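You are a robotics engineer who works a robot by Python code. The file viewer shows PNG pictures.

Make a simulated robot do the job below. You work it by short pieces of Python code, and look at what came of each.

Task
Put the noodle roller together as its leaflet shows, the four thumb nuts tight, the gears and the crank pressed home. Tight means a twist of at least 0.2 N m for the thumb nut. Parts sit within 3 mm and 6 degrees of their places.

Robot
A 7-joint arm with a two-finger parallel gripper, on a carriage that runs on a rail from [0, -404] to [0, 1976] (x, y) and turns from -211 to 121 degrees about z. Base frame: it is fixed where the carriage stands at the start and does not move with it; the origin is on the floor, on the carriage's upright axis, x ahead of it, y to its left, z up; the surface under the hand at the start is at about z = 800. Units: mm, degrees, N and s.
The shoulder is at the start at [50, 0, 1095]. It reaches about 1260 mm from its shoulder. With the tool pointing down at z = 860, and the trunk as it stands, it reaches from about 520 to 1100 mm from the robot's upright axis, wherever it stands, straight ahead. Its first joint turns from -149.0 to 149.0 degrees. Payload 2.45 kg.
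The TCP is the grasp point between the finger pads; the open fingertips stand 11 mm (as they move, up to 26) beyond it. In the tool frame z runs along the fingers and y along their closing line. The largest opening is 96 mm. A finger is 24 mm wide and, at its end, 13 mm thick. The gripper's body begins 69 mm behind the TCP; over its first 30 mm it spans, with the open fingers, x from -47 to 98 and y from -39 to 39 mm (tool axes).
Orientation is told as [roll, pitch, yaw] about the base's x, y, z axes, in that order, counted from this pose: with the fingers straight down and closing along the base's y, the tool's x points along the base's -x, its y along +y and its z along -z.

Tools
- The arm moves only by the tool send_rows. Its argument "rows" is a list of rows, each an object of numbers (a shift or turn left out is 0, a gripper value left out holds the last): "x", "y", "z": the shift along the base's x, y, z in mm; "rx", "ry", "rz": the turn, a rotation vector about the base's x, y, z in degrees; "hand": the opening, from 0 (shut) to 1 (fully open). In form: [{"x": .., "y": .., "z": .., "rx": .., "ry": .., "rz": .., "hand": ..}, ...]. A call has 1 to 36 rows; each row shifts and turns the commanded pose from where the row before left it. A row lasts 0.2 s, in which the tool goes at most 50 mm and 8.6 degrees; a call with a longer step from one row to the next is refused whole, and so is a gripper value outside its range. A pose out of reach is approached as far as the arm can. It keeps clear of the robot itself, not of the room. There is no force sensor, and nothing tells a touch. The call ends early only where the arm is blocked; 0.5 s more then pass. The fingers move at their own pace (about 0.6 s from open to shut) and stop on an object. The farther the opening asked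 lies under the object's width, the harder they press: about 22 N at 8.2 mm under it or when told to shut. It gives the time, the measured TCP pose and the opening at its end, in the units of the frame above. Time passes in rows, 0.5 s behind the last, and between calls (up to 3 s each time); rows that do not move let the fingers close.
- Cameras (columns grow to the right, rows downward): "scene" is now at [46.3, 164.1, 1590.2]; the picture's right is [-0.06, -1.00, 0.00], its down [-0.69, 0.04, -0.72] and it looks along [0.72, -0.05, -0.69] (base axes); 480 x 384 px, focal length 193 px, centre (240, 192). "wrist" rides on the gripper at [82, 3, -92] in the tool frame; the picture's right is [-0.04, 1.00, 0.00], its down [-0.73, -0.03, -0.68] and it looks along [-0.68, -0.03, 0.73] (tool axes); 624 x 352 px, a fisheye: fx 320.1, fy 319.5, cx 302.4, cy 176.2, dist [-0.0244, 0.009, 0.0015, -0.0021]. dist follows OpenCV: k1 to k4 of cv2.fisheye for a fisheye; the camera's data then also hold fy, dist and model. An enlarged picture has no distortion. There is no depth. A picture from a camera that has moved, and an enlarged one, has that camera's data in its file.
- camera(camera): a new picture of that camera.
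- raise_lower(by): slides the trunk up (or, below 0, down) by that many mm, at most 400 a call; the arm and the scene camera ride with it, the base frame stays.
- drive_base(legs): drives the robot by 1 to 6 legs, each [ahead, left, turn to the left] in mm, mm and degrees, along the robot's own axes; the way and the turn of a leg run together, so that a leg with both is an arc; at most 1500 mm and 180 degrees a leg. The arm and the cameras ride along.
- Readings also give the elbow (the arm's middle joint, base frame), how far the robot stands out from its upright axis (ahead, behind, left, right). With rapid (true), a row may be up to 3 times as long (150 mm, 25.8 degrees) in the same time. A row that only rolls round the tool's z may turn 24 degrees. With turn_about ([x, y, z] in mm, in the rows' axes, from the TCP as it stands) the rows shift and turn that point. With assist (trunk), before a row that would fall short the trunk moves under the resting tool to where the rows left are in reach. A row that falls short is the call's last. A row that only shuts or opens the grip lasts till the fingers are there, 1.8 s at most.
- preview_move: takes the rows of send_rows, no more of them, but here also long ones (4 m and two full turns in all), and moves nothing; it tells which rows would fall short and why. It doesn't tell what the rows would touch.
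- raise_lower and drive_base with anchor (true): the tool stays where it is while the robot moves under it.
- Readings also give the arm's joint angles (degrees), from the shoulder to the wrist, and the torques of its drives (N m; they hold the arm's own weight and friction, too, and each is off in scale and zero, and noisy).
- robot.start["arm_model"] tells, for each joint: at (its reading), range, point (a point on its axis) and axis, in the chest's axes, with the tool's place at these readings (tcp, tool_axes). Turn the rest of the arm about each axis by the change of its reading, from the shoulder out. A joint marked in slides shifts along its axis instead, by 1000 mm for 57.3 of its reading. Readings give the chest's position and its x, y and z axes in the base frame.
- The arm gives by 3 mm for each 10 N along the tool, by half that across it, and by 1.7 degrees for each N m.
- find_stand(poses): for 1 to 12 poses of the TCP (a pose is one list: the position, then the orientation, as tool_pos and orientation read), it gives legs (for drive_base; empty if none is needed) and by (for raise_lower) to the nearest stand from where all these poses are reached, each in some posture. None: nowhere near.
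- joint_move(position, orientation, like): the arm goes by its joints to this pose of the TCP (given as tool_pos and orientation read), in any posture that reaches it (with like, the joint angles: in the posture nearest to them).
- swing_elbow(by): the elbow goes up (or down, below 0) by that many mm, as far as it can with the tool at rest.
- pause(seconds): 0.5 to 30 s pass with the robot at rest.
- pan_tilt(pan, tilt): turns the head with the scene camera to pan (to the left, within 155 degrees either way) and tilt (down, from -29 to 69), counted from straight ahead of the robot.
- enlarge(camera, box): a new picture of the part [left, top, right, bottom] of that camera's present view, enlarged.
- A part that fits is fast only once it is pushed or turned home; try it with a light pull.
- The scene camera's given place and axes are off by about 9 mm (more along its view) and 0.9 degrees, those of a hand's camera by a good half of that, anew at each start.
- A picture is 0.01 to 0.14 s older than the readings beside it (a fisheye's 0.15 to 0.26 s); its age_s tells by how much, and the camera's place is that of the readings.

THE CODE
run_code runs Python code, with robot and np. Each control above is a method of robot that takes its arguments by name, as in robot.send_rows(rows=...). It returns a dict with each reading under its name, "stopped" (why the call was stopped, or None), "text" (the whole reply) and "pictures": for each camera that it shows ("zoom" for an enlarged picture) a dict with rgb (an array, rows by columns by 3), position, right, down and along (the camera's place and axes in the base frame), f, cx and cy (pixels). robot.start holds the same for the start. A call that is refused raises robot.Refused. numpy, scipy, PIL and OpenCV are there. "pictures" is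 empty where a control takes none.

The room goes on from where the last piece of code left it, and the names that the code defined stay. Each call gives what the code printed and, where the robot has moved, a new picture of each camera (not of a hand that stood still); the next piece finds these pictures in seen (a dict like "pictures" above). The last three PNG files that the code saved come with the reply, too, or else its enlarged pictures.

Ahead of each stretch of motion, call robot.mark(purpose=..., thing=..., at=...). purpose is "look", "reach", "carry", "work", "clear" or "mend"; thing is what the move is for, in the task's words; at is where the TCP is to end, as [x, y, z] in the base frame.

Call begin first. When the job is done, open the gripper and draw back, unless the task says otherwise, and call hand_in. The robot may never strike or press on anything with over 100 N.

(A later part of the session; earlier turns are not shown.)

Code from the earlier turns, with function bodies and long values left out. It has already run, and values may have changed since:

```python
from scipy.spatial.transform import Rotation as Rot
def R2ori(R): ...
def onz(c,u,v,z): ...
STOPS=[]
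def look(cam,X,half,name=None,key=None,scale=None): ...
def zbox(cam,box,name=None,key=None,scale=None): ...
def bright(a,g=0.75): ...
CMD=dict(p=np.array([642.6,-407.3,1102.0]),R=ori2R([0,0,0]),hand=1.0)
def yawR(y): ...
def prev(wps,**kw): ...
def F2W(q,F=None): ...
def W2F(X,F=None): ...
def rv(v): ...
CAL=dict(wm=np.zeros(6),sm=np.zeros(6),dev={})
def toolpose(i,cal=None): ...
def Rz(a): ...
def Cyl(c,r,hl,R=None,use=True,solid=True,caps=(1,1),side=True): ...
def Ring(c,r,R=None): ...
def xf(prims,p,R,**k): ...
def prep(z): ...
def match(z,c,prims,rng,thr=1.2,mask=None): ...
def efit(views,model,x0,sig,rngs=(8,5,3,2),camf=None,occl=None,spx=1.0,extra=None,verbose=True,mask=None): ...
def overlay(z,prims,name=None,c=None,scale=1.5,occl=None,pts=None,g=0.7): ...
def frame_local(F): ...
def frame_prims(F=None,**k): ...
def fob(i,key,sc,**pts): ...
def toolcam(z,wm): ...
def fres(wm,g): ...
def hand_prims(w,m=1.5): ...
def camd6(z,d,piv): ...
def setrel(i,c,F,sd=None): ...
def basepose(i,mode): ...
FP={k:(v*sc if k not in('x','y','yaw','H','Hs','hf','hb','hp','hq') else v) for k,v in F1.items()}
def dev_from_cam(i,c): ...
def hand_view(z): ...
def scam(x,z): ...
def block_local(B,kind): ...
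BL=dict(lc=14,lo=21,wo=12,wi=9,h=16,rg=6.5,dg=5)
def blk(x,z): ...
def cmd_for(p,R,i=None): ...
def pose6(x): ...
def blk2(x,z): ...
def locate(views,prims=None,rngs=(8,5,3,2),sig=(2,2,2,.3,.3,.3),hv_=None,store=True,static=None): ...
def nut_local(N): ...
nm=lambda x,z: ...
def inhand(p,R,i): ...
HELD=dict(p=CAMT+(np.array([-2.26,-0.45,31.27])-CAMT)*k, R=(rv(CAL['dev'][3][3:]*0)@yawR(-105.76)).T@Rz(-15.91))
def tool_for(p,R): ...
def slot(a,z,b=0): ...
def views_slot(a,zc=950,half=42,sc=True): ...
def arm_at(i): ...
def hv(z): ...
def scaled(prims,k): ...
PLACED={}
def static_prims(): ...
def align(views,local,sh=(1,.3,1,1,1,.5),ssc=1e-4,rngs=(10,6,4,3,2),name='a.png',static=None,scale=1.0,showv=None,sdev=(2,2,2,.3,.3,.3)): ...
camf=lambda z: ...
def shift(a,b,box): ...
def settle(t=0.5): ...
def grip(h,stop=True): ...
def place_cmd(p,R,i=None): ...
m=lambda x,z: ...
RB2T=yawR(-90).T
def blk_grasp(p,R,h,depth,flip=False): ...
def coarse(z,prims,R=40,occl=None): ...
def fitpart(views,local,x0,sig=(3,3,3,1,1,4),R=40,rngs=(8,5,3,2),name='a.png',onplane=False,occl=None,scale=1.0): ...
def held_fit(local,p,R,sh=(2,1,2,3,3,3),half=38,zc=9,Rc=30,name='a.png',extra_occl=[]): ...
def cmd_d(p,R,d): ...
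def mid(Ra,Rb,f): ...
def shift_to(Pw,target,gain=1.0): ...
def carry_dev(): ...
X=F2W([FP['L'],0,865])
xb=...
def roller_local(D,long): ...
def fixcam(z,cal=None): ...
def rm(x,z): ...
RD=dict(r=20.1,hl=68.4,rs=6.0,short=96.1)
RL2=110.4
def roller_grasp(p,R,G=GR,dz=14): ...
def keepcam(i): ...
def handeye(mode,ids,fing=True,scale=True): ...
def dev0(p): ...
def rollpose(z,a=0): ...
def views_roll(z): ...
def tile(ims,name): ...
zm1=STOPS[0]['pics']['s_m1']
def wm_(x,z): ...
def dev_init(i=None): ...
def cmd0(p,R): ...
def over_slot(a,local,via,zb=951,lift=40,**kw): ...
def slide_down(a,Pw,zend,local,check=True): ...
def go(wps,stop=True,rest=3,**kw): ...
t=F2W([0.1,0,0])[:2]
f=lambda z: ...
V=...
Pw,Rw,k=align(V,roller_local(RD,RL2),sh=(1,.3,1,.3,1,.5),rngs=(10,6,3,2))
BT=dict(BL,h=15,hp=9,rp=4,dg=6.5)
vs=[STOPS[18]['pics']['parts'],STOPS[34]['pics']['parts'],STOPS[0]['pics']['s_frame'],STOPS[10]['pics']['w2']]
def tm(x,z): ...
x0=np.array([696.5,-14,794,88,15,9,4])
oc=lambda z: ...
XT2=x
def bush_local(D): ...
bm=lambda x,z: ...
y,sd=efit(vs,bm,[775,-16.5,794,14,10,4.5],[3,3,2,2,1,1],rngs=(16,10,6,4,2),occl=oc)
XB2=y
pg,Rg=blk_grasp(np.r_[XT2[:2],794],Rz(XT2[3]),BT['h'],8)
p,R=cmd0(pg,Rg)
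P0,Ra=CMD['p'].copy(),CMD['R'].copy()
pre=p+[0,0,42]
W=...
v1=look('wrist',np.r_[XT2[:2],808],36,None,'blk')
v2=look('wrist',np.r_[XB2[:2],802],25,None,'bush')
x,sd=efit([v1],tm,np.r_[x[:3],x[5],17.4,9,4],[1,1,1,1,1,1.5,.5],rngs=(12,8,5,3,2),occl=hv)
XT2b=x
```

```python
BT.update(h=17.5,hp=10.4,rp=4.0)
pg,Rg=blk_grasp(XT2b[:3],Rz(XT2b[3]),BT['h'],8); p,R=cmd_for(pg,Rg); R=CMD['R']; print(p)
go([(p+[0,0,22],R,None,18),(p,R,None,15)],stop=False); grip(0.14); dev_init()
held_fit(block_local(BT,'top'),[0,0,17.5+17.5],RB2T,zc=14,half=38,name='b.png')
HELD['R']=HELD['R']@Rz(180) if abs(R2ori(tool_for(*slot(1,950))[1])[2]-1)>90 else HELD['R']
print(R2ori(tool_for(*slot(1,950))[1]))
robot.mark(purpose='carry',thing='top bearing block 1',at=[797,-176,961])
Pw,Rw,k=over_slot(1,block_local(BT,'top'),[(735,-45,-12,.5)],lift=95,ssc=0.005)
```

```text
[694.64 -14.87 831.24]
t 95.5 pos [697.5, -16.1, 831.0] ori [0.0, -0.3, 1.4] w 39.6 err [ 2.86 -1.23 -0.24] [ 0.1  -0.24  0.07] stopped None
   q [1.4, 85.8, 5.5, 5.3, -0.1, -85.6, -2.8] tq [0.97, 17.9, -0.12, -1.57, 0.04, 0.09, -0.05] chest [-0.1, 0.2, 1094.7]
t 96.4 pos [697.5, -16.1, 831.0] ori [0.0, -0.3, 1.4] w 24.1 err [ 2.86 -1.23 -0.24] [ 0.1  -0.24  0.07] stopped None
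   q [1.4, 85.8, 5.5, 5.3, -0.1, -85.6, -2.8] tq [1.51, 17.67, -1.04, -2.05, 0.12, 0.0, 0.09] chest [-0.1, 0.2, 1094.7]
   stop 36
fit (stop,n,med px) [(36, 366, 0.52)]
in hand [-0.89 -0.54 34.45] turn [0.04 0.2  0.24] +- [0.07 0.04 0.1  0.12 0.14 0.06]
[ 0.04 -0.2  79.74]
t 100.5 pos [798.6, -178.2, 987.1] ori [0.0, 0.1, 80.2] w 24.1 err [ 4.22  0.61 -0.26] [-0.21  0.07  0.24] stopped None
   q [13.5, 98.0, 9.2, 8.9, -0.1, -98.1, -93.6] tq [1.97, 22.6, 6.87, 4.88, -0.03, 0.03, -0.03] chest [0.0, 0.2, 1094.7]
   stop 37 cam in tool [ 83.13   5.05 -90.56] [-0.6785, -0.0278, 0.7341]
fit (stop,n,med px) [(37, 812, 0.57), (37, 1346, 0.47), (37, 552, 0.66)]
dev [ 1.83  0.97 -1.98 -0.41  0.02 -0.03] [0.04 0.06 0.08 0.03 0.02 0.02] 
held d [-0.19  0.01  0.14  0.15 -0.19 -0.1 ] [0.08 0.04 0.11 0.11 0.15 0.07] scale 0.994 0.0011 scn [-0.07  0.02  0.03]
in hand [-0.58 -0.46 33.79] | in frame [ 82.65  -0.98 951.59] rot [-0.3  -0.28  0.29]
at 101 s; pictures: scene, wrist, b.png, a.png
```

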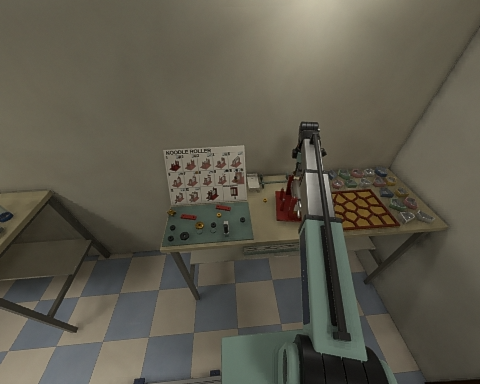

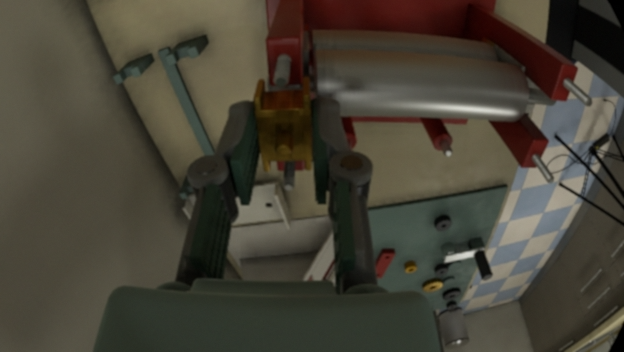

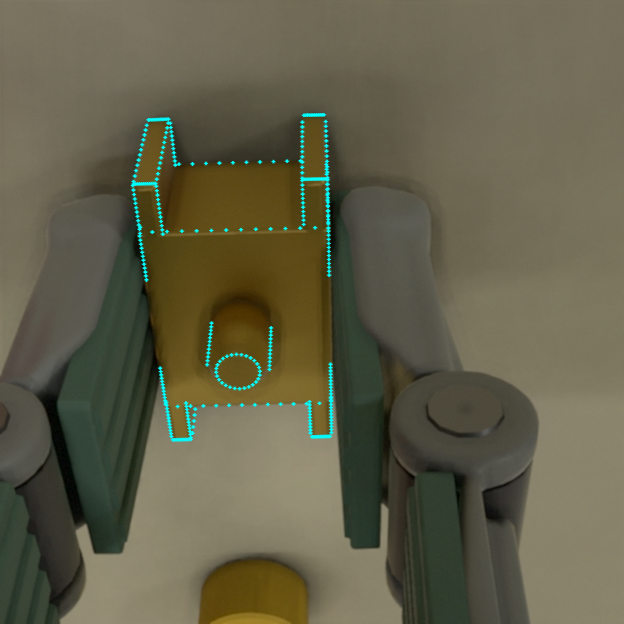

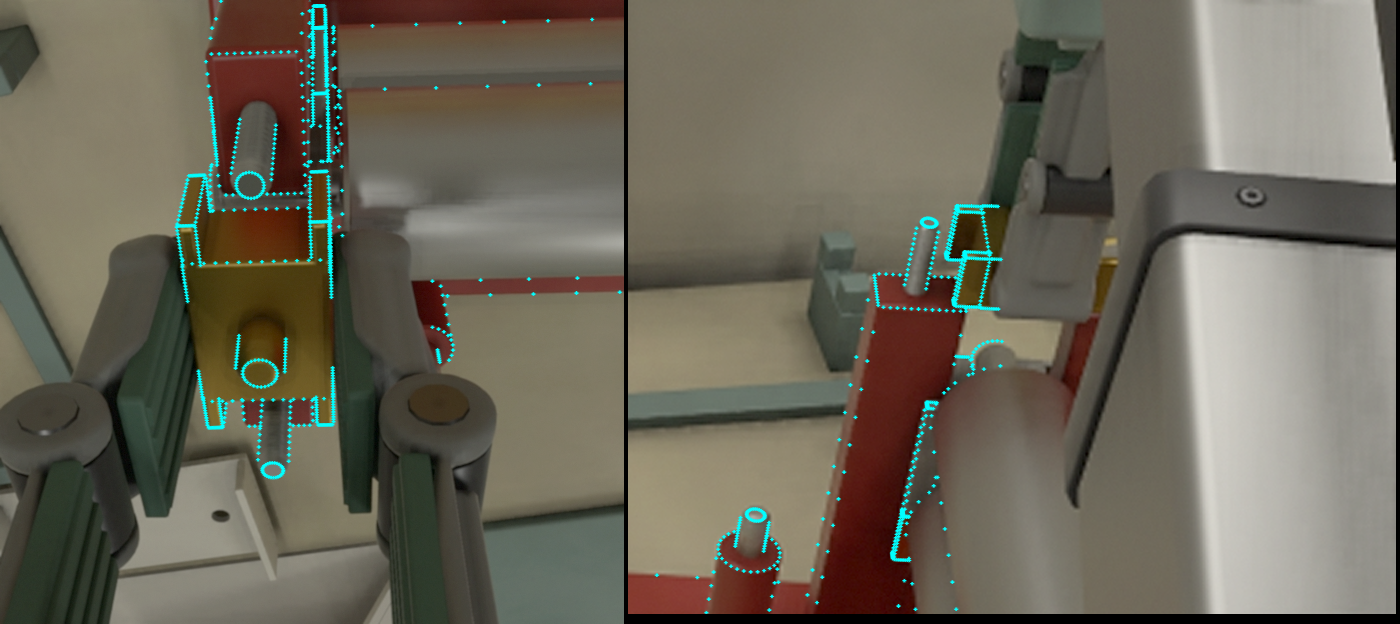

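```python
Pw=Pw+Rz(FP['yaw'])@np.array([0,0.15,0])
Pw,Rw,k=slide_down(1,Pw,927.0,scaled(block_local(BT,'top'),0.996))
assert abs(Pw[2]-927)<1.5 and abs(HELD['p'][2]-34)<1.2
robot.mark(purpose='clear',thing='top bearing block 1',at=[797,-176,1010])
grip(36/96)
X=F2W([FP['L'],0,928]); V=[look('wrist',X,36,None,'w1'),look('scene',X,60,None,'s1')]
xb=fitpart(V,block_local(BT,'top'),np.r_[slot(1,914.4)[0],0,0,FP['yaw']],sig=(1,1,2,2,2,2),R=0,name='b.png',occl=lambda z:hv(z)+[dict(q,use=False) for q in static_prims()]); print(W2F(xb[:3]))
```

```text
t 102.8 pos [796.1, -178.3, 966.6] ori [0.3, -0.2, 80.1] w 24.1 err [ 1.78 -0.35  3.83] [0.13 0.31 0.14] stopped None
   q [13.5, 96.4, 9.1, 8.9, 0.2, -96.6, -93.6] tq [2.08, 17.35, 5.21, 2.96, -0.22, -0.14, 0.01] chest [-0.4, 0.3, 1094.7]
   stop 38 cam in tool [ 81.67   3.73 -90.07] [-0.6778, -0.0288, 0.7346]
fit (stop,n,med px) [(38, 712, 0.53), (38, 1308, 0.46), (38, 491, 0.64)]
dev [ 1.38  0.37  0.4  -0.16  0.19  0.  ] [0.02 0.05 0.06 0.03 0.02 0.02] 
held d [ 0.12  0.21 -0.04 -0.45  0.01  0.21] [0.08 0.04 0.09 0.14 0.16 0.07] scale 1.0 0.0001 scn [ 0.   -0.01 -0.03]
in hand [-0.46 -0.26 33.75] | in frame [ 81.77  -0.81 929.42] rot [-0.09  0.38  0.11]
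Traceback (most recent call last):
  File "code64", line 4, in <module>
    assert abs(Pw[2]-927)<1.5 and abs(HELD['p'][2]-34)<1.2
           ^^^^^^^^^^^^^^^^^^^^^^^^^^^^^^^^^^^^^^^^^^^^^^^
AssertionError
at 103 s; pictures: scene, wrist, a.png
```

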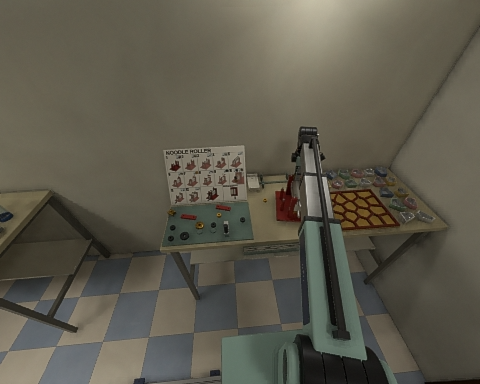

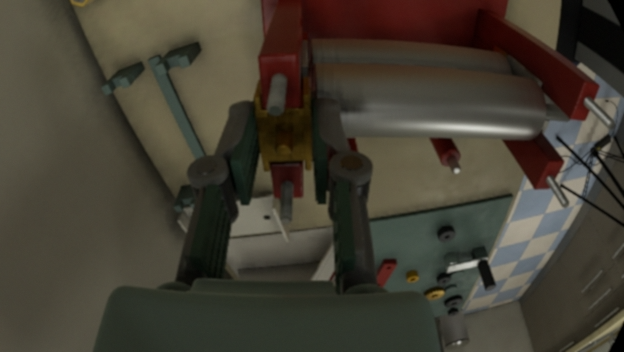

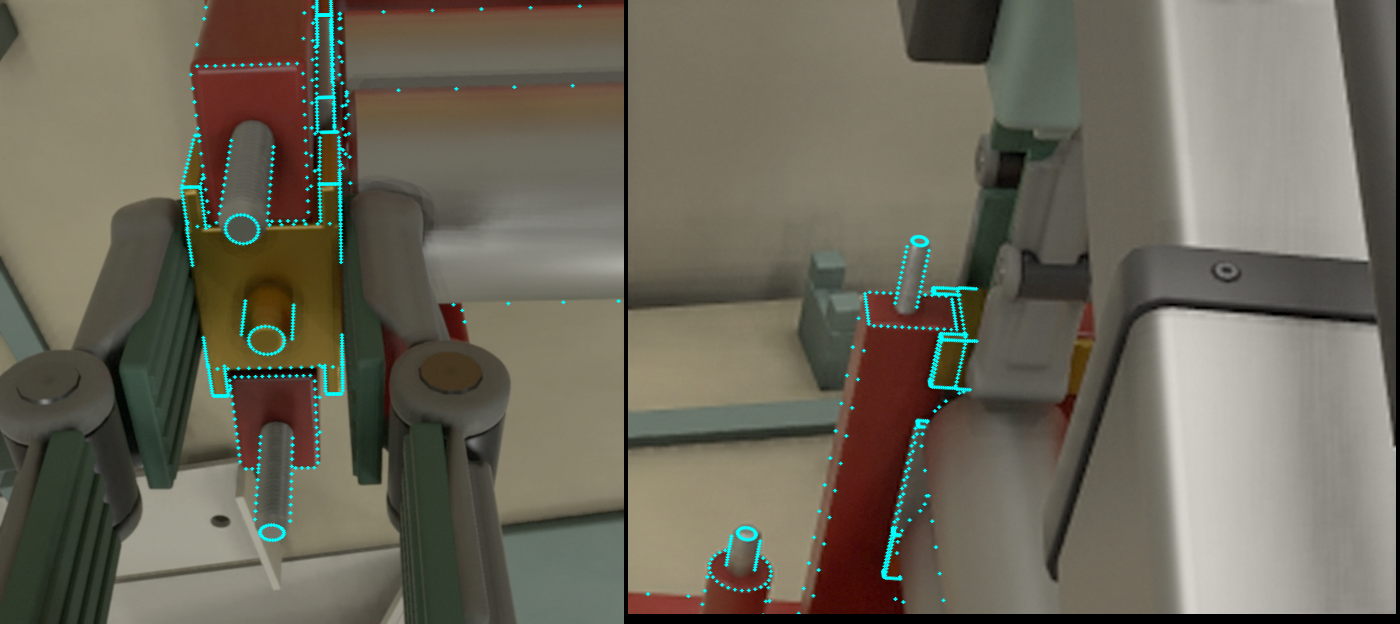

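```python
def ztip(w): return float(np.interp(w,[0,15,30,45,53,60,75,85,96],[28,28.2,27.6,25.8,24.4,22.9,18.8,15.5,11.5]))
def blk_grasp(p,R,h,depth,flip=False):
    Rt=R@(yawR(90) if flip else yawR(-90)); return p+R@np.array([0,0,h-depth+28]),Rt
robot.mark(purpose='clear',thing='top bearing block 1',at=[797,-176,1010])
go([(CMD['p']+[0,0,3.2],CMD['R'],None,4)],stop=False)
grip(36/96); carry_dev(); CAL['dev'][len(STOPS)-1]=CAL['dev'][37].copy()
X=F2W([FP['L'],0,928]); V=[look('wrist',X,36,None,'w1'),look('scene',X,60,None,'s1')]
w2=look('wrist',F2W([20,20,870]),130,None,'w2'); locate([V[0],w2],prims=static_prims(),hv_=hv,rngs=(12,8,4,2))
def socc(z): return hv(z)+[dict(q,use=False) for q in static_prims()]
xb=fitpart(V,block_local(BT,'top'),np.r_[slot(1,914.4)[0],0,0,FP['yaw']],sig=(1,1,2,2,2,2),R=0,name='b.png',occl=socc); print(W2F(xb[:3]))
```

```text
t 103.2 pos [796.1, -178.3, 966.6] ori [0.3, -0.2, 80.1] w 24.1 err [ 1.78 -0.35  0.63] [0.13 0.31 0.14] stopped None
   q [13.5, 96.4, 9.1, 8.9, 0.1, -96.7, -93.6] tq [1.27, 20.18, 6.63, 4.11, -0.04, 0.16, -0.06] chest [-0.3, 0.3, 1094.7]
t 104.2 pos [796.1, -178.3, 966.6] ori [0.2, -0.1, 80.1] w 35.5 err [ 1.78 -0.35  0.63] [0.02 0.23 0.14] stopped None
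   q [13.5, 96.5, 9.1, 8.9, 0.1, -96.6, -93.6] tq [0.92, 22.07, 6.83, 4.46, 0.14, 0.06, -0.03] chest [-0.1, 0.2, 1094.7]
   stop 39
fit (stop,n,med px) [(39, 354, 0.85), (39, 1121, 0.54)]
dev 39 [ 1.38  0.38 -2.77 -0.22  0.16 -0.02] +- [0.02 0.05 0.08 0.03 0.02 0.02] read [ 1.78 -0.35  0.63]
fit (stop,n,med px) [(39, 292, 0.42), (39, 99, 0.86)]
part [ 796.49 -177.24  914.64   -0.08   -0.16  -10.34] +- [0.04 0.07 0.08 0.13 0.12 0.05]
[ 82.3   -0.75 914.64]
at 104 s; pictures: scene, wrist, b.png
```

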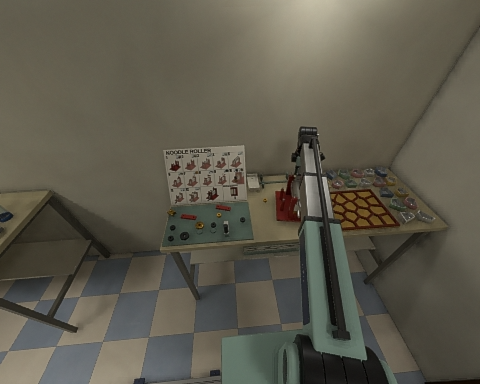

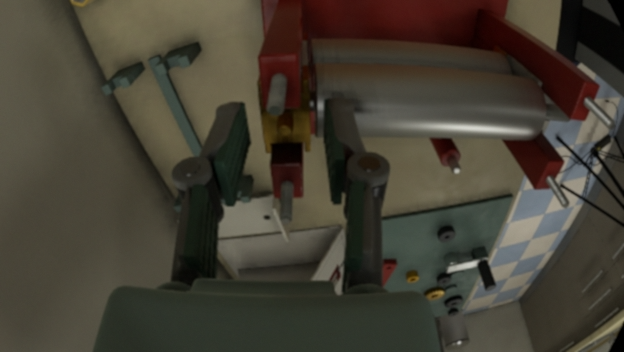

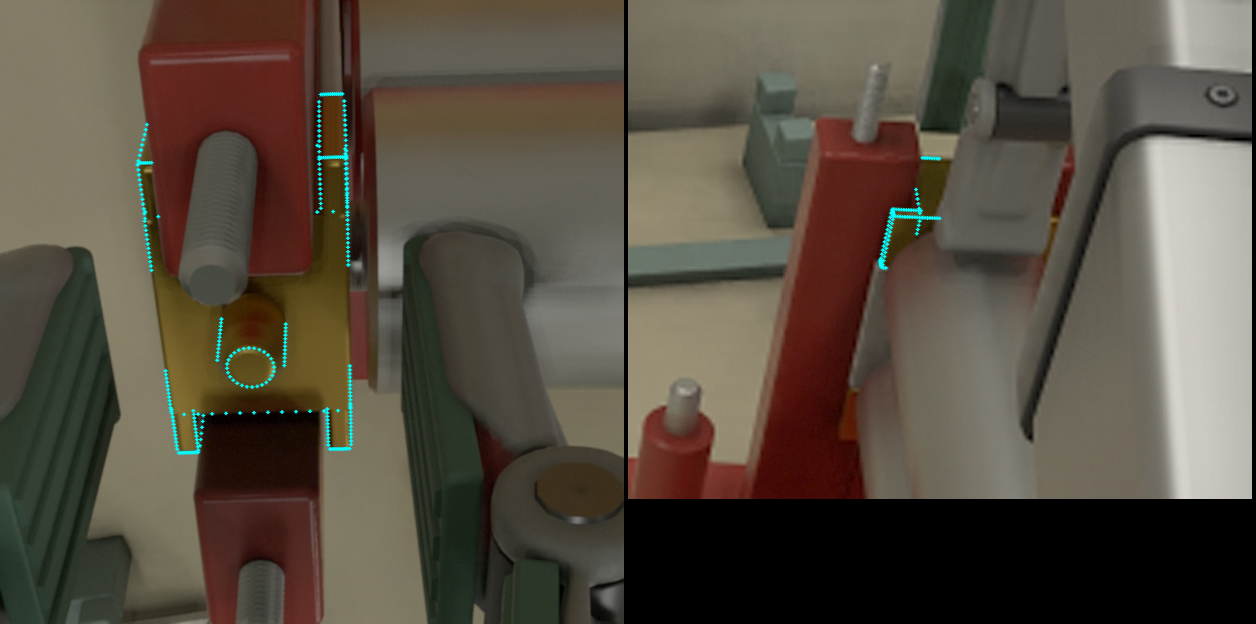

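```python
XPF=xb.copy(); PLACED['topF']=xf(block_local(BT,'top'),*pose6(xb))
zs=zbox('scene',[162,204,182,220],None,'tb1'); zl=STOPS[26]['pics']['left']
c=fixcam(zm1); print(onz(c,205/2,127/2,829))
cs=np.array([onz(c,u/2,v/2,819) for u,v in [(138,146),(192,101),(290,150),(238,196)]]); print(cs); d=cs[1]-cs[0]+cs[2]-cs[3]
x=fitpart([zm1,zs],block_local(BT,'top'),np.r_[cs.mean(0)[:2],801.5,0,0,np.degrees(np.arctan2(d[1],d[0]))],sig=(3,3,.5,4,4,4),R=0,name=None,occl=lambda z:[]); XT1=x
P=xf(block_local(BT,'top'),*pose6(x))
tile([overlay(zs,P,occl=[],scale=1.6),overlay(zl,P,occl=hv(zl),scale=1)],'a.png')
print([onz(fixcam(zl),u,v,794) for u,v in [(0,0)]], [onz(fixcam(STOPS[0]['scene']|dict(cam='scene',stop=0)),u,v,zz) for u,v,zz in [(168,204,794),(164,149,1010)]])
```

```text
[726.18 491.1  829.  ]
[[729.4  514.62 819.  ]
 [746.49 501.24 819.  ]
 [723.2  467.44 819.  ]
 [706.18 480.37 819.  ]]
fit (stop,n,med px) [(0, 437, 0.43), (39, 435, 0.49)]
part [727.08 491.83 800.86  -1.15   0.04 -35.95] +- [0.42 0.21 0.46 0.22 0.21 0.13]
[array([608.34, 283.01, 794.  ])] [array([808.13, 530.49, 794.  ]), array([1037.  ,  536.37, 1010.  ])]
at 104 s; pictures: a.png
```

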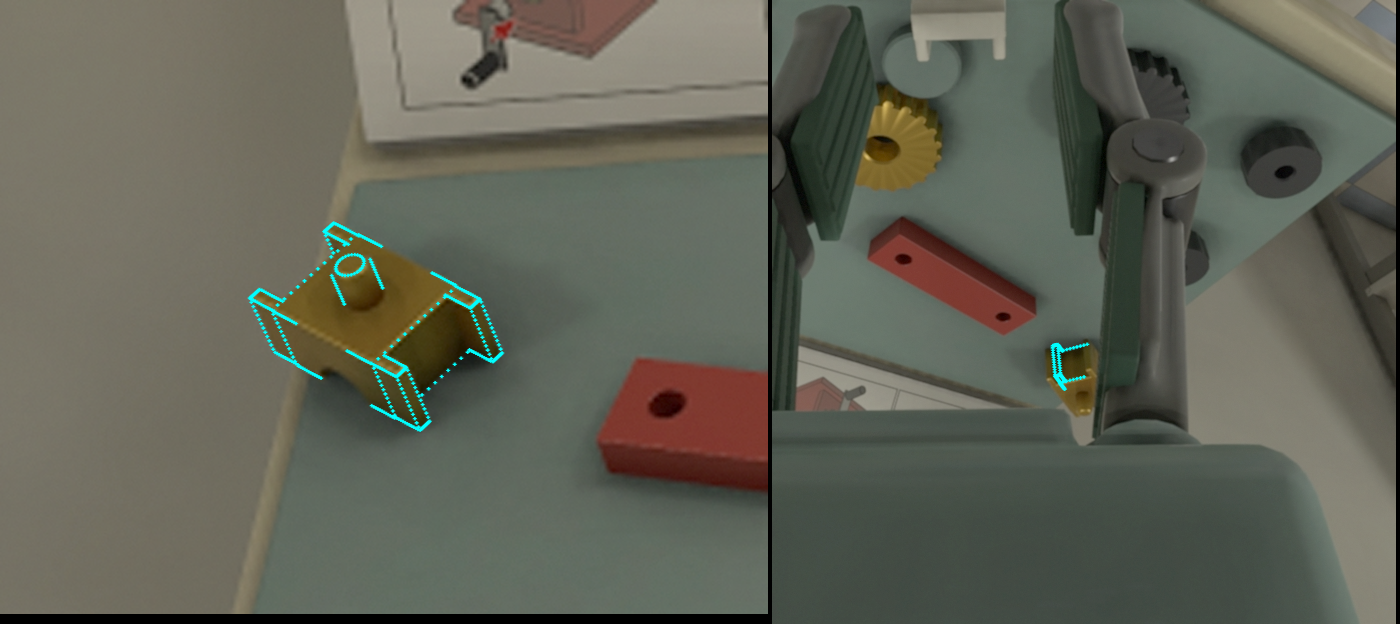

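```python
x0=np.r_[XT1[:2]+[3,-4],801.5,0,0,XT1[5]+180]
pg,Rg=blk_grasp(*pose6(x0),BT['h'],9); p,R=cmd0(pg,Rg); print(p,R2ori(R))
robot.mark(purpose='reach',thing='top bearing block 2',at=[float(v) for v in p])
P0,Ra=CMD['p'].copy(),CMD['R'].copy(); pre=p+[0,0,42]
W=[(P0+[0,0,48],Ra,None,25),(P0+[-22,80,52],mid(Ra,R,.1),40/96),([715,400,945],R),(pre+[0,-10,22],R),(pre,R,None,20)]
prev(W); go(W); dev_init()
v1=look('wrist',np.r_[x0[:2],815],38,None,'blk')
XT1b=fitpart([v1],block_local(BT,'top'),x0,sig=(2,2,2,.5,.5,2),name='a.png',R=60)
look('wrist',[690,400,810],75,None,'bar1');
```

```text
[726.   485.96 838.8 ] [-0.1   0.04 54.27]
22 every row is in reach
t 109.3 pos [729.3, 484.4, 881.1] ori [0.2, 0.1, 54.4] w 39.5 err [ 3.3  -1.56  0.3 ] [0.13 0.28 0.13] stopped None
   q [-35.5, 90.2, 10.8, 10.6, 0.0, -90.4, -18.9] tq [1.69, 23.43, 1.37, 0.42, 0.04, -0.04, -0.19] chest [-0.1, 0.2, 1094.7]
   stop 40 cam in tool [ 82.63   4.37 -92.24] [-0.6781, -0.0275, 0.7343]
fit (stop,n,med px) [(40, 366, 0.55)]
part [728.24 489.49 802.9   -0.19   0.55 144.54] +- [0.06 0.06 0.13 0.14 0.14 0.06]
at 109 s; pictures: scene, wrist, a.png
```

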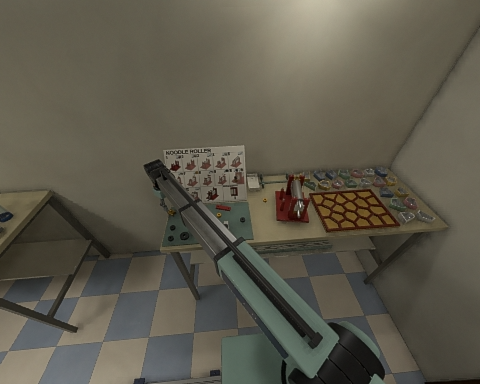

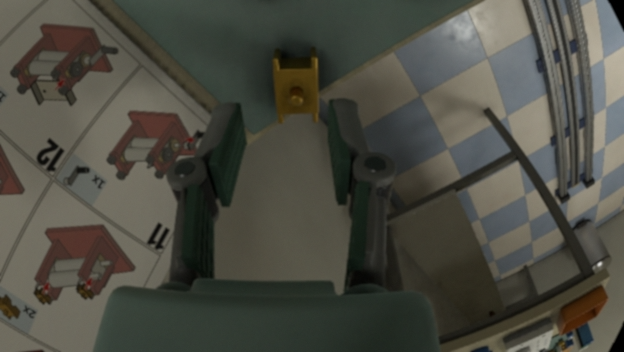

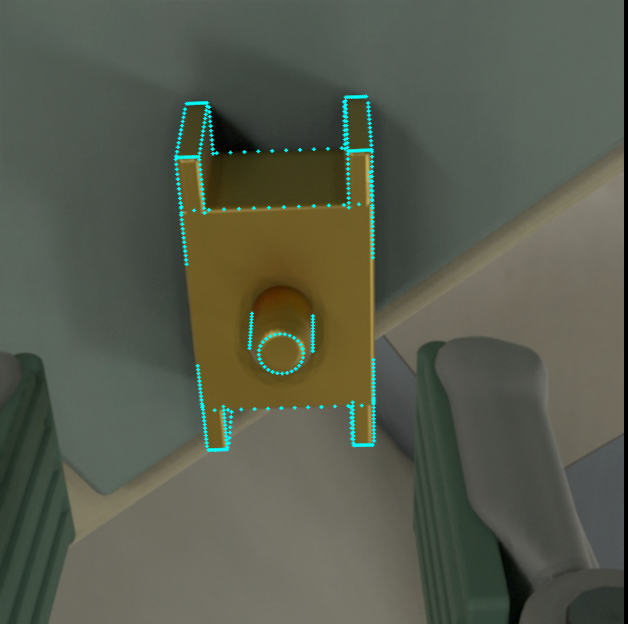

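```python
pg,Rg=blk_grasp(XT1b[:3],Rz(XT1b[5]),BT['h'],10); p,R=cmd_for(pg,Rg); R=Rz(R2ori(R)[2]-R2ori(CMD['R'])[2])@CMD['R']; print(p)
go([(p+[0,0,22],R,None,18),(p,R,None,15)],stop=False); r=grip(0.14); dev_init(); assert 22<r['gripper_width']<26
held_fit(block_local(BT,'top'),[0,0,35.5],RB2T,zc=14,half=38,name='b.png')
def nearest_sym(target,n=2):
    best=None
    for k_ in range(n):
        Rh=HELD['R']@Rz(360*k_/n); a=np.linalg.norm(Rot.from_matrix(target@Rh.T@CMD['R'].T).as_rotvec())
        if best is None or a<best[0]: best=(a,Rh)
    HELD['R']=best[1]
nearest_sym(Rz(FP['yaw']))
OFF=np.array([2.2,-0.3,0,0,0,0.])
robot.mark(purpose='carry',thing='top bearing block 2',at=[635,-146,964])
Pw,Rw,k=over_slot(-1,block_local(BT,'top'),[(700,380,-75,.2),(650,0,0,.9)],lift=45,ssc=0.005)
```

```text
[723.06 489.41 838.76]
t 110.6 pos [725.2, 488.2, 840.5] ori [0.2, 0.1, 54.4] w 39.5 err [ 2.14 -1.21  1.74] [ 0.12  0.28 -0.17] stopped None
   q [-35.8, 87.3, 10.8, 10.6, 0.0, -87.5, -18.6] tq [2.0, 23.64, -0.14, 0.27, 0.05, 0.06, -0.14] chest [-0.1, 0.2, 1094.7]
t 111.6 pos [725.2, 488.0, 840.4] ori [0.1, 0.2, 55.0] w 23.9 err [ 2.14 -1.41  1.64] [-0.02  0.26  0.43] stopped None
   q [-35.8, 87.3, 10.8, 10.6, 0.0, -87.5, -19.1] tq [1.18, 25.04, 1.1, -1.26, 0.25, 0.14, -0.06] chest [-0.1, 0.2, 1094.7]
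   stop 41
fit (stop,n,med px) [(41, 361, 0.57)]
in hand [ 0.42 -0.46 35.04] turn [-0.03  0.05  0.2 ] +- [0.07 0.04 0.1  0.11 0.15 0.06]
t 116.5 pos [634.4, -147.9, 988.0] ori [0.0, 0.1, 80.0] w 23.9 err [ 2.65 -0.49  0.27] [-0.05  0.12  0.08] stopped None
   q [14.2, 100.3, 4.4, 4.3, -0.2, -100.3, -94.3] tq [0.88, 18.0, 8.88, 6.07, 0.13, -0.06, 0.06] chest [0.0, 0.2, 1094.7]
   stop 42 cam in tool [ 82.23   4.72 -92.56] [-0.6775, -0.0268, 0.735]
fit (stop,n,med px) [(42, 829, 0.65), (42, 1532, 0.64), (42, 982, 0.58)]
dev [ 0.25  1.7  -1.96 -0.34 -0.06 -0.01] [0.03 0.05 0.07 0.03 0.02 0.02] 
held d [-0.46 -0.09  0.44  0.   -0.41 -0.12] [0.07 0.04 0.1  0.12 0.14 0.06] scale 0.9894 0.001 scn [ 0.06 -0.06 -0.09]
in hand [ 0.84 -0.43 34.04] | in frame [-84.6   -0.78 951.74] rot [ 0.   -0.2   0.34]
at 117 s; pictures: scene, wrist, b.png, a.png
```

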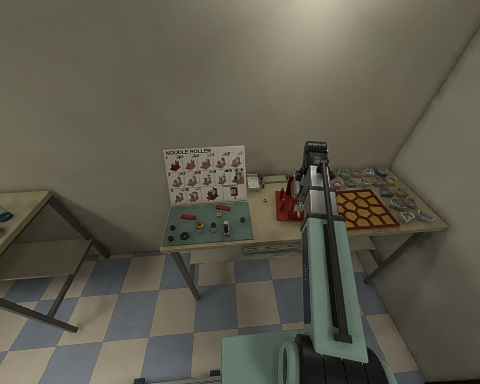

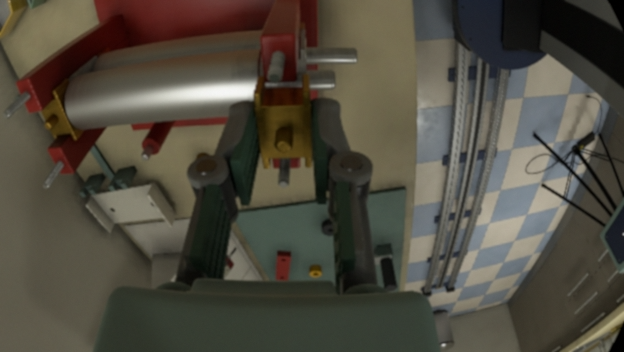

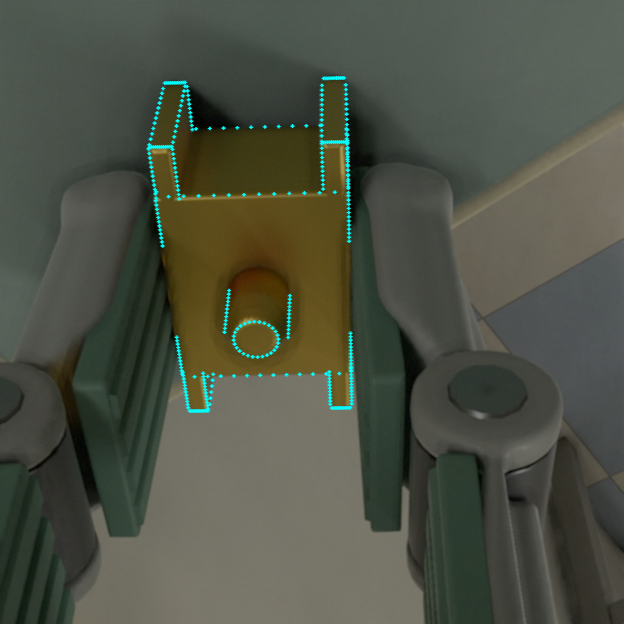

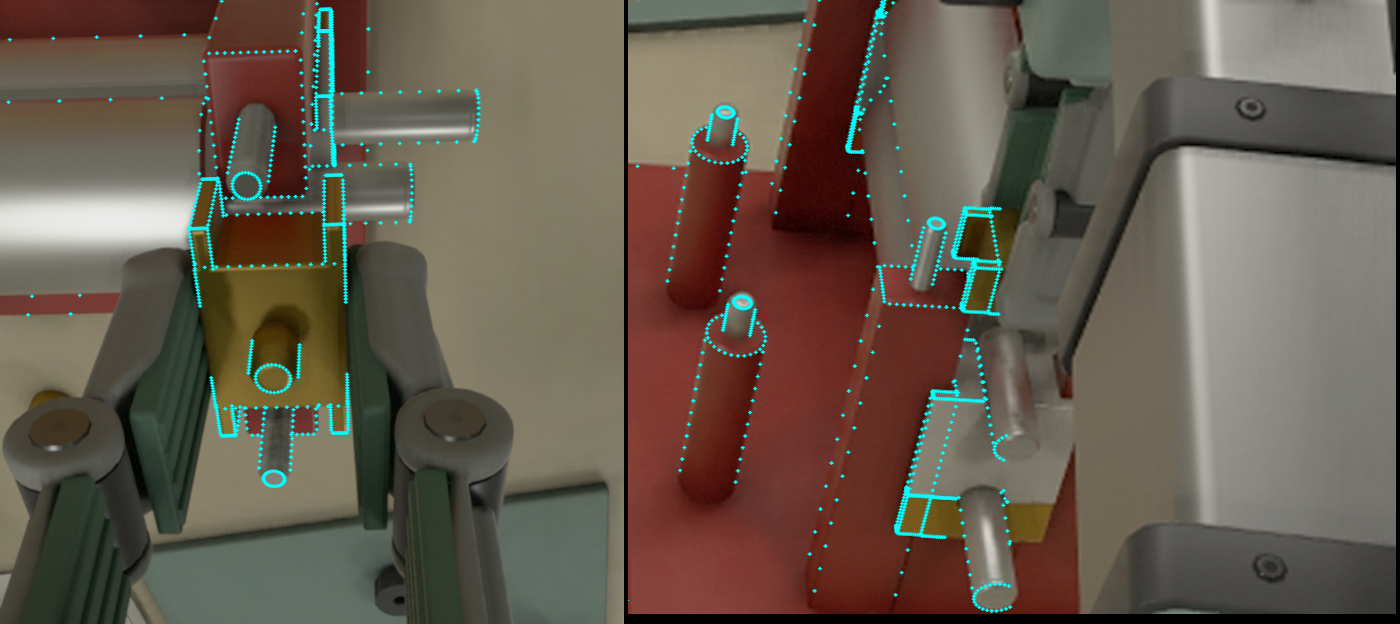

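```python
Pw=Pw+Rz(FP['yaw'])@np.array([0,0.35,0])
zend=964.6-HELD['p'][2]
Pw,Rw,k=slide_down(-1,Pw,zend,scaled(block_local(BT,'top'),0.994))
assert abs(Pw[2]-zend)<1.5 and abs(HELD['p'][2]-34.4)<1.2
robot.mark(purpose='clear',thing='top bearing block 2',at=[635,-146,1010])
grip(36/96)
X=F2W([-FP['L'],0,928]); V=[look('wrist',X,36,None,'w1'),look('scene',X,60,None,'s1')]
xb=fitpart(V,block_local(BT,'top'),np.r_[slot(-1,914.5)[0],0,0,FP['yaw']],sig=(1,1,2,2,2,2),R=0,name='b.png',occl=socc); print(W2F(xb[:3]))
```

```text
t 119.0 pos [634.6, -147.7, 968.6] ori [-0.1, 0.2, 80.0] w 23.9 err [ 0.64 -0.32  2.05] [-0.16  0.04  0.08] stopped None
   q [14.1, 98.5, 4.4, 4.3, -0.3, -98.3, -94.1] tq [1.24, 13.02, 7.1, 3.77, 0.29, -0.01, -0.08] chest [-0.5, 0.3, 1094.8]
   stop 43 cam in tool [ 81.63   2.56 -91.42] [-0.6765, -0.0273, 0.7359]
fit (stop,n,med px) [(43, 751, 0.67), (43, 1529, 0.55), (43, 954, 0.49)]
dev [ 0.55  1.16  0.09 -0.47 -0.12 -0.03] [0.02 0.04 0.06 0.03 0.02 0.02] 
held d [-0.19  0.02  0.39 -0.07  0.12 -0.08] [0.07 0.05 0.09 0.15 0.15 0.06] scale 1.0 0.0001 scn [ 0.04 -0.04 -0.06]
in hand [ 0.65 -0.4  34.43] | in frame [-82.02  -0.7  932.22] rot [-0.23 -0.21  0.39]
Traceback (most recent call last):
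  File "code69", line 5, in <module>
    assert abs(Pw[2]-zend)<1.5 and abs(HELD['p'][2]-34.4)<1.2
           ^^^^^^^^^^^^^^^^^^^^^^^^^^^^^^^^^^^^^^^^^^^^^^^^^^
AssertionError
at 119 s; pictures: scene, wrist, a.png
```

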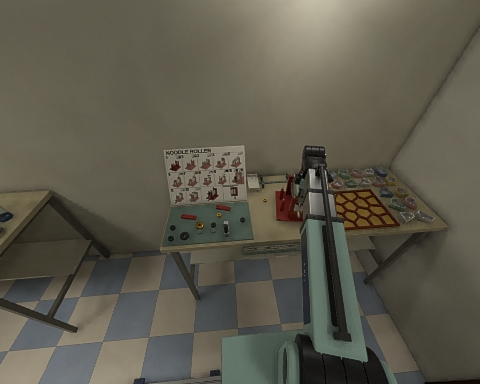

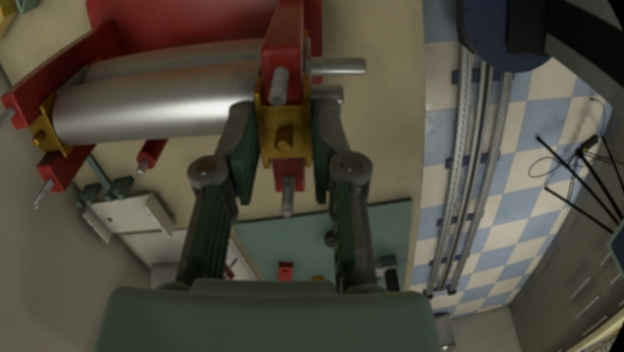

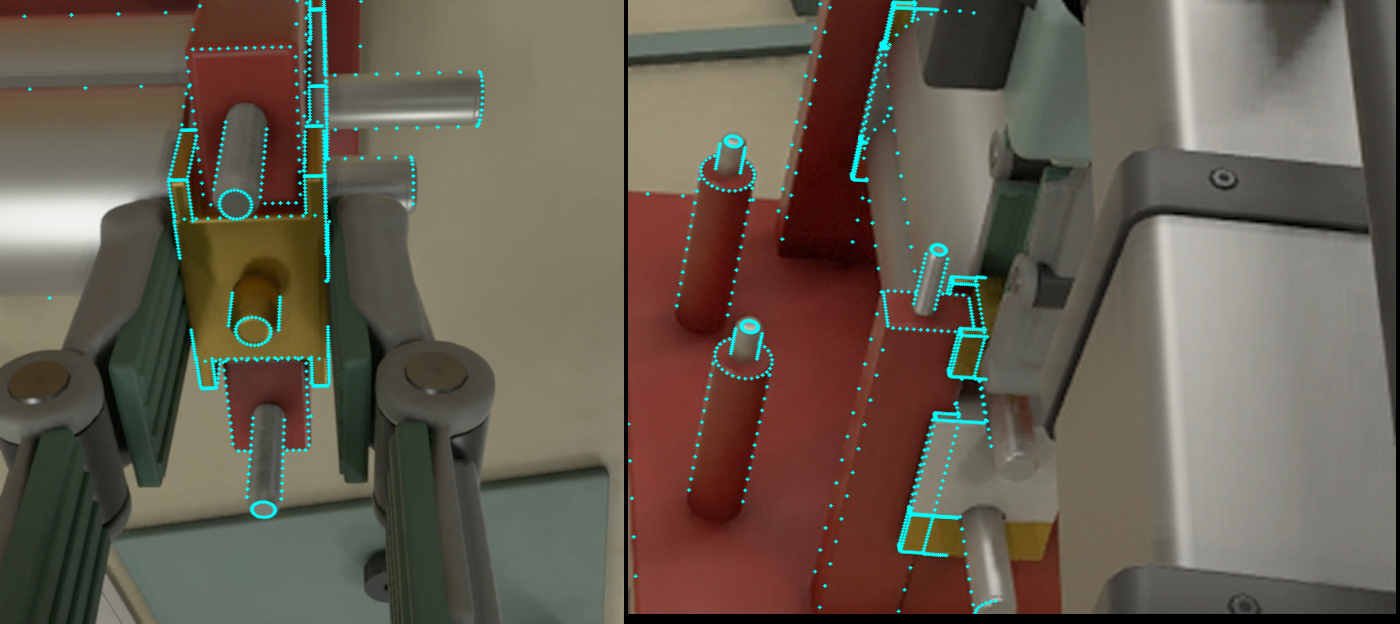

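```python
i=len(STOPS)-1
va=look('wrist',F2W([-100,0,900]),40,None,'sh'); vb=look('wrist',F2W([-10,0,915]),80,None,'ro'); vc=look('scene',F2W([-90,0,915]),45,None,'s2'); vd=look('wrist',F2W([-66,0,938]),22,None,'tip')
def oc2(z):
    pt,Rt=toolpose(z['stop']); return hv(z)+[dict(q,use=False) for k_,v in PLACED.items() if k_!='roll2' for q in v]+frame_prims(use=False)+xf(block_local(BT,'top'),pt+Rt@HELD['p'],Rt@HELD['R'],use=False)
m=lambda x,z: xf(roller_local(RD,RL2),F2W(x[:3]),Rz(FP['yaw'])@rv([0,x[3],x[4]]))
x,sd=efit([va,vb,vc],m,[-0.3,0,913.8,0,0],[2,.5,2,1,.4],rngs=(10,6,4,2),occl=oc2); print(x,sd)
tile([overlay(va,m(x,0),occl=oc2(va),scale=1),overlay(vc,m(x,0),occl=oc2(vc),scale=1.6),bright(vd['rgb'],.6)],'a.png')
```

```text
fit (stop,n,med px) [(43, 14, 0.28), (43, 36, 0.24), (43, 8, 0.47)]
[ -1.    -0.2  913.59  -0.02   0.16] [0.09 0.1  0.15 0.13 0.07]
at 119 s; pictures: a.png
```

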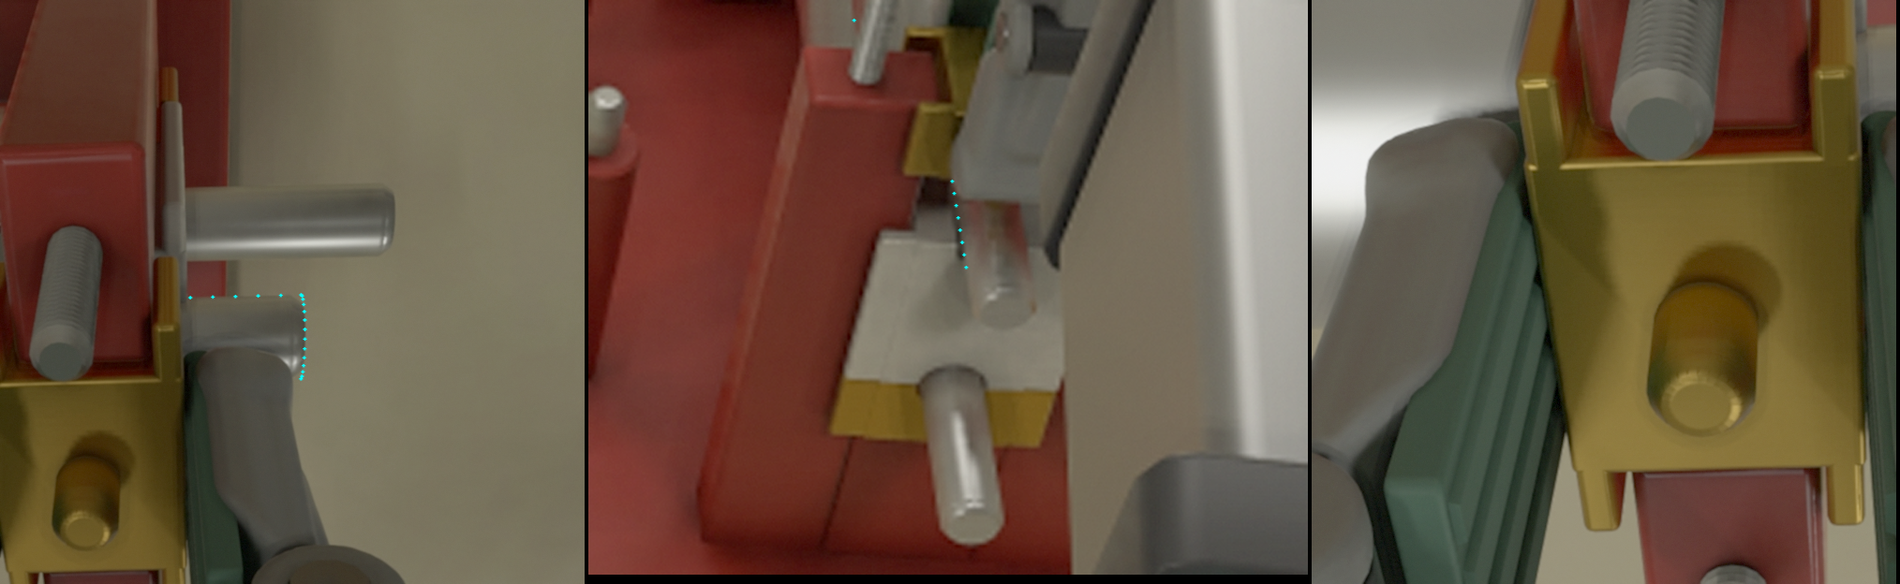

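```python
PLACED['roll2']=xf(roller_local(RD,RL2),*rollpose(913.6,-1.0))
robot.mark(purpose='clear',thing='top bearing block 2',at=[635,-146,1010])
go([(CMD['p']+[0,0.3,2.0],CMD['R'],None,4)],stop=False)
grip(36/96); i=len(STOPS)-1; CAL['dev'][i]=CAL['dev'][42].copy()
X=F2W([-FP['L'],0,928]); V=[look('wrist',X,36,None,'w1'),look('scene',X,60,None,'s1')]
w2=look('wrist',F2W([-20,20,870]),130,None,'w2'); locate([V[0],w2],prims=static_prims(),hv_=hv,rngs=(12,8,4,2))
xb=fitpart(V,block_local(BT,'top'),np.r_[slot(-1,914.5)[0],0,0,FP['yaw']],sig=(1,1,2,2,2,2),R=0,name='b.png',occl=socc); print(W2F(xb[:3]))
```

```text
t 119.5 pos [634.7, -147.7, 968.7] ori [0.0, 0.2, 80.0] w 23.9 err [ 0.74 -0.62  0.15] [-0.15  0.14  0.08] stopped None
   q [14.1, 98.5, 4.4, 4.3, -0.3, -98.4, -94.2] tq [2.12, 16.83, 8.11, 5.78, 0.26, -0.04, -0.09] chest [-0.3, 0.2, 1094.6]
t 120.3 pos [634.6, -148.0, 968.1] ori [-0.1, 0.0, 80.1] w 35.8 err [ 0.64 -0.92 -0.45] [0.03 0.   0.18] stopped None
   q [14.2, 98.5, 4.4, 4.3, 0.0, -98.4, -94.3] tq [1.95, 17.04, 7.47, 5.77, 0.08, 0.04, -0.08] chest [-0.1, 0.2, 1094.7]
   stop 44
fit (stop,n,med px) [(44, 361, 0.91), (44, 1264, 0.62)]
dev 44 [ 0.72  1.11 -3.13 -0.26 -0.09 -0.07] +- [0.02 0.04 0.06 0.02 0.02 0.01] read [ 0.64 -0.92 -0.45]
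fit (stop,n,med px) [(44, 298, 0.56), (44, 102, 0.71)]
part [ 634.92 -145.95  913.98   -0.02   -0.33  -10.41] +- [0.04 0.06 0.07 0.13 0.12 0.05]
[-82.26   0.57 913.98]
at 120 s; pictures: scene, wrist, b.png
```

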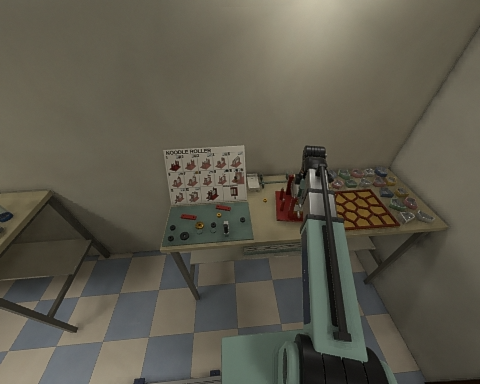

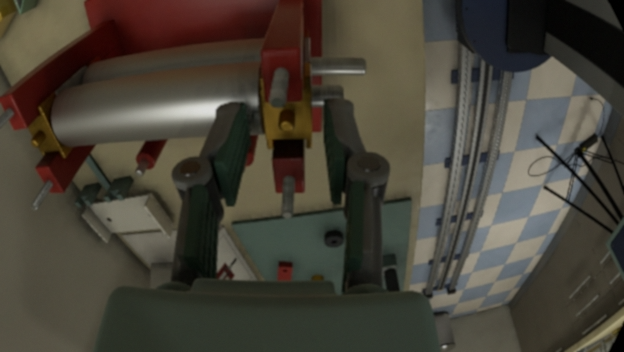

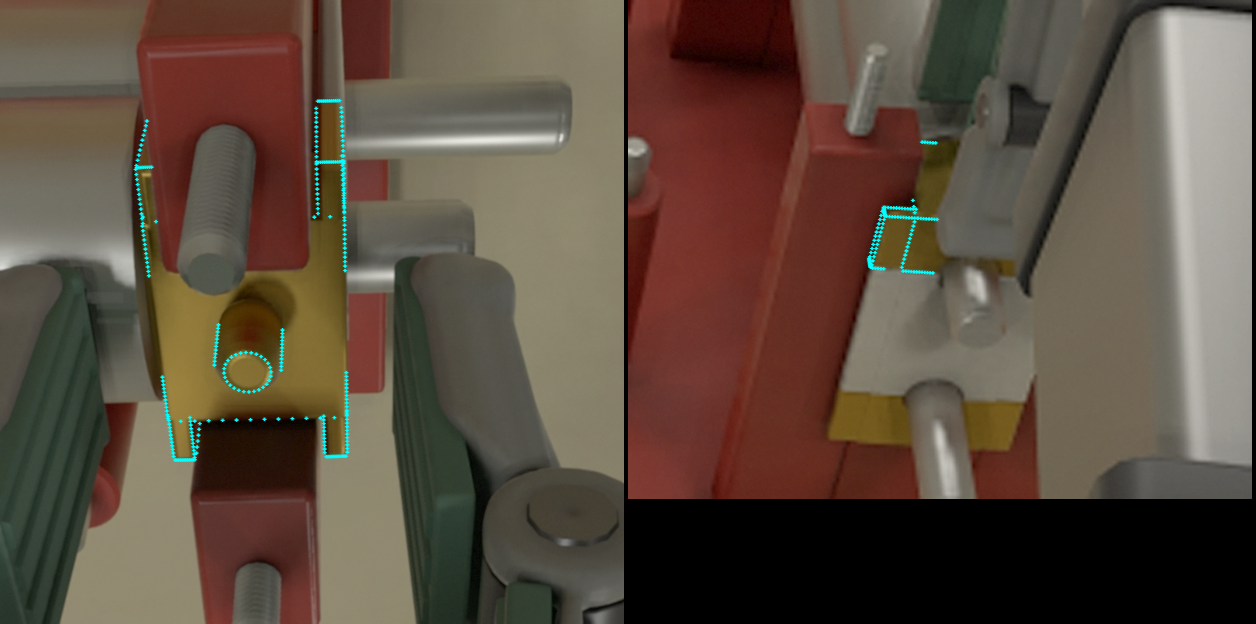

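```python
XPN=xb.copy(); PLACED['topN']=xf(block_local(BT,'top'),*pose6(xb))
def ztip(w): return float(26.3-(55-np.sqrt(55**2-(w/2+13-23.3)**2)))
def blk_grasp(p,R,h,depth,flip=False):
    Rt=R@(yawR(90) if flip else yawR(-90)); return p+R@np.array([0,0,h-depth+26.3]),Rt
def bush_local(D):
    c=D.get('c',0.8); return [Cyl([0,0,D['h']/2],D['r'],D['h']/2-c,caps=(0.7,0.7)),Ring([0,0,D['h']],D['r']-c),Ring([0,0,D['h']],D['rh'])]
z=STOPS[35]['pics']['bush']
bm=lambda x,z: xf(bush_local(dict(h=x[3],r=10.3,rh=x[4],c=x[5])),x[:3],np.eye(3))
y,sd=efit([z],bm,[777,-17,794.5,13.5,5.2,.8],[2,2,2,1,.5,.3],rngs=(14,8,5,3),occl=hv); print(y,sd)
BU=dict(h=y[3],r=10.3,rh=y[4],c=y[5]); im0=overlay(z,bm(y,0),occl=[],scale=1)
def round_grasp(p,h,depth,yaw,w): return np.array(p,float)+[0,0,h-depth+ztip(w)],yawR(yaw)
pg,Rg=round_grasp(np.r_[XB2[:2],794.3],BU['h'],9,55,20.6); p,R=cmd0(pg,Rg); print(p)
robot.mark(purpose='reach',thing='spacer 1',at=[float(v) for v in p])
P0,Ra=CMD['p'].copy(),CMD['R'].copy(); pre=p+[0,0,40]
W=[(P0+[0,0,42],Ra,None,25),(P0+[35,55,44],mid(Ra,R,.3),36/96),(np.r_[pre[:2]+[-12,-6],955],R),(pre+[0,0,25],R),(pre,R,None,20)]
go(W); dev_init()
v1=look('wrist',np.r_[XB2[:2],803],24,None,'blk')
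XB=fitpart([v1],bush_local(BU),np.r_[XB2[:2],794.3,0,0,0],sig=(2,2,2,.01,.01,.01),name=None,R=50)
tile([im0,overlay(v1,xf(bush_local(BU),*pose6(XB)),occl=hv(v1),scale=1)],'a.png')
```

```text
fit (stop,n,med px) [(35, 122, 0.22)]
[773.6  -16.79 798.96  12.45   4.53  -0.03] [0.29 0.03 0.34 0.1  0.02 0.03]
[772.3  -16.14 825.68]
t 123.4 pos [774.1, -19.0, 865.8] ori [-0.1, 0.0, 55.4] w 35.8 err [ 1.8  -2.86  0.12] [ 0.03 -0.02  0.18] stopped None
   q [1.4, 89.0, 7.6, 7.5, -0.1, -88.8, -56.8] tq [2.56, 20.09, 0.3, -0.1, 0.16, -0.21, -0.09] chest [-0.1, 0.2, 1094.7]
   stop 45 cam in tool [ 81.31   5.35 -91.01] [-0.6786, -0.027, 0.7339]
fit (stop,n,med px) [(45, 120, 0.37)]
part [774.64 -17.19 798.53   0.     0.    -0.  ] +- [0.06 0.07 0.17 0.01 0.01 0.01]
at 123 s; pictures: scene, wrist, a.png
```

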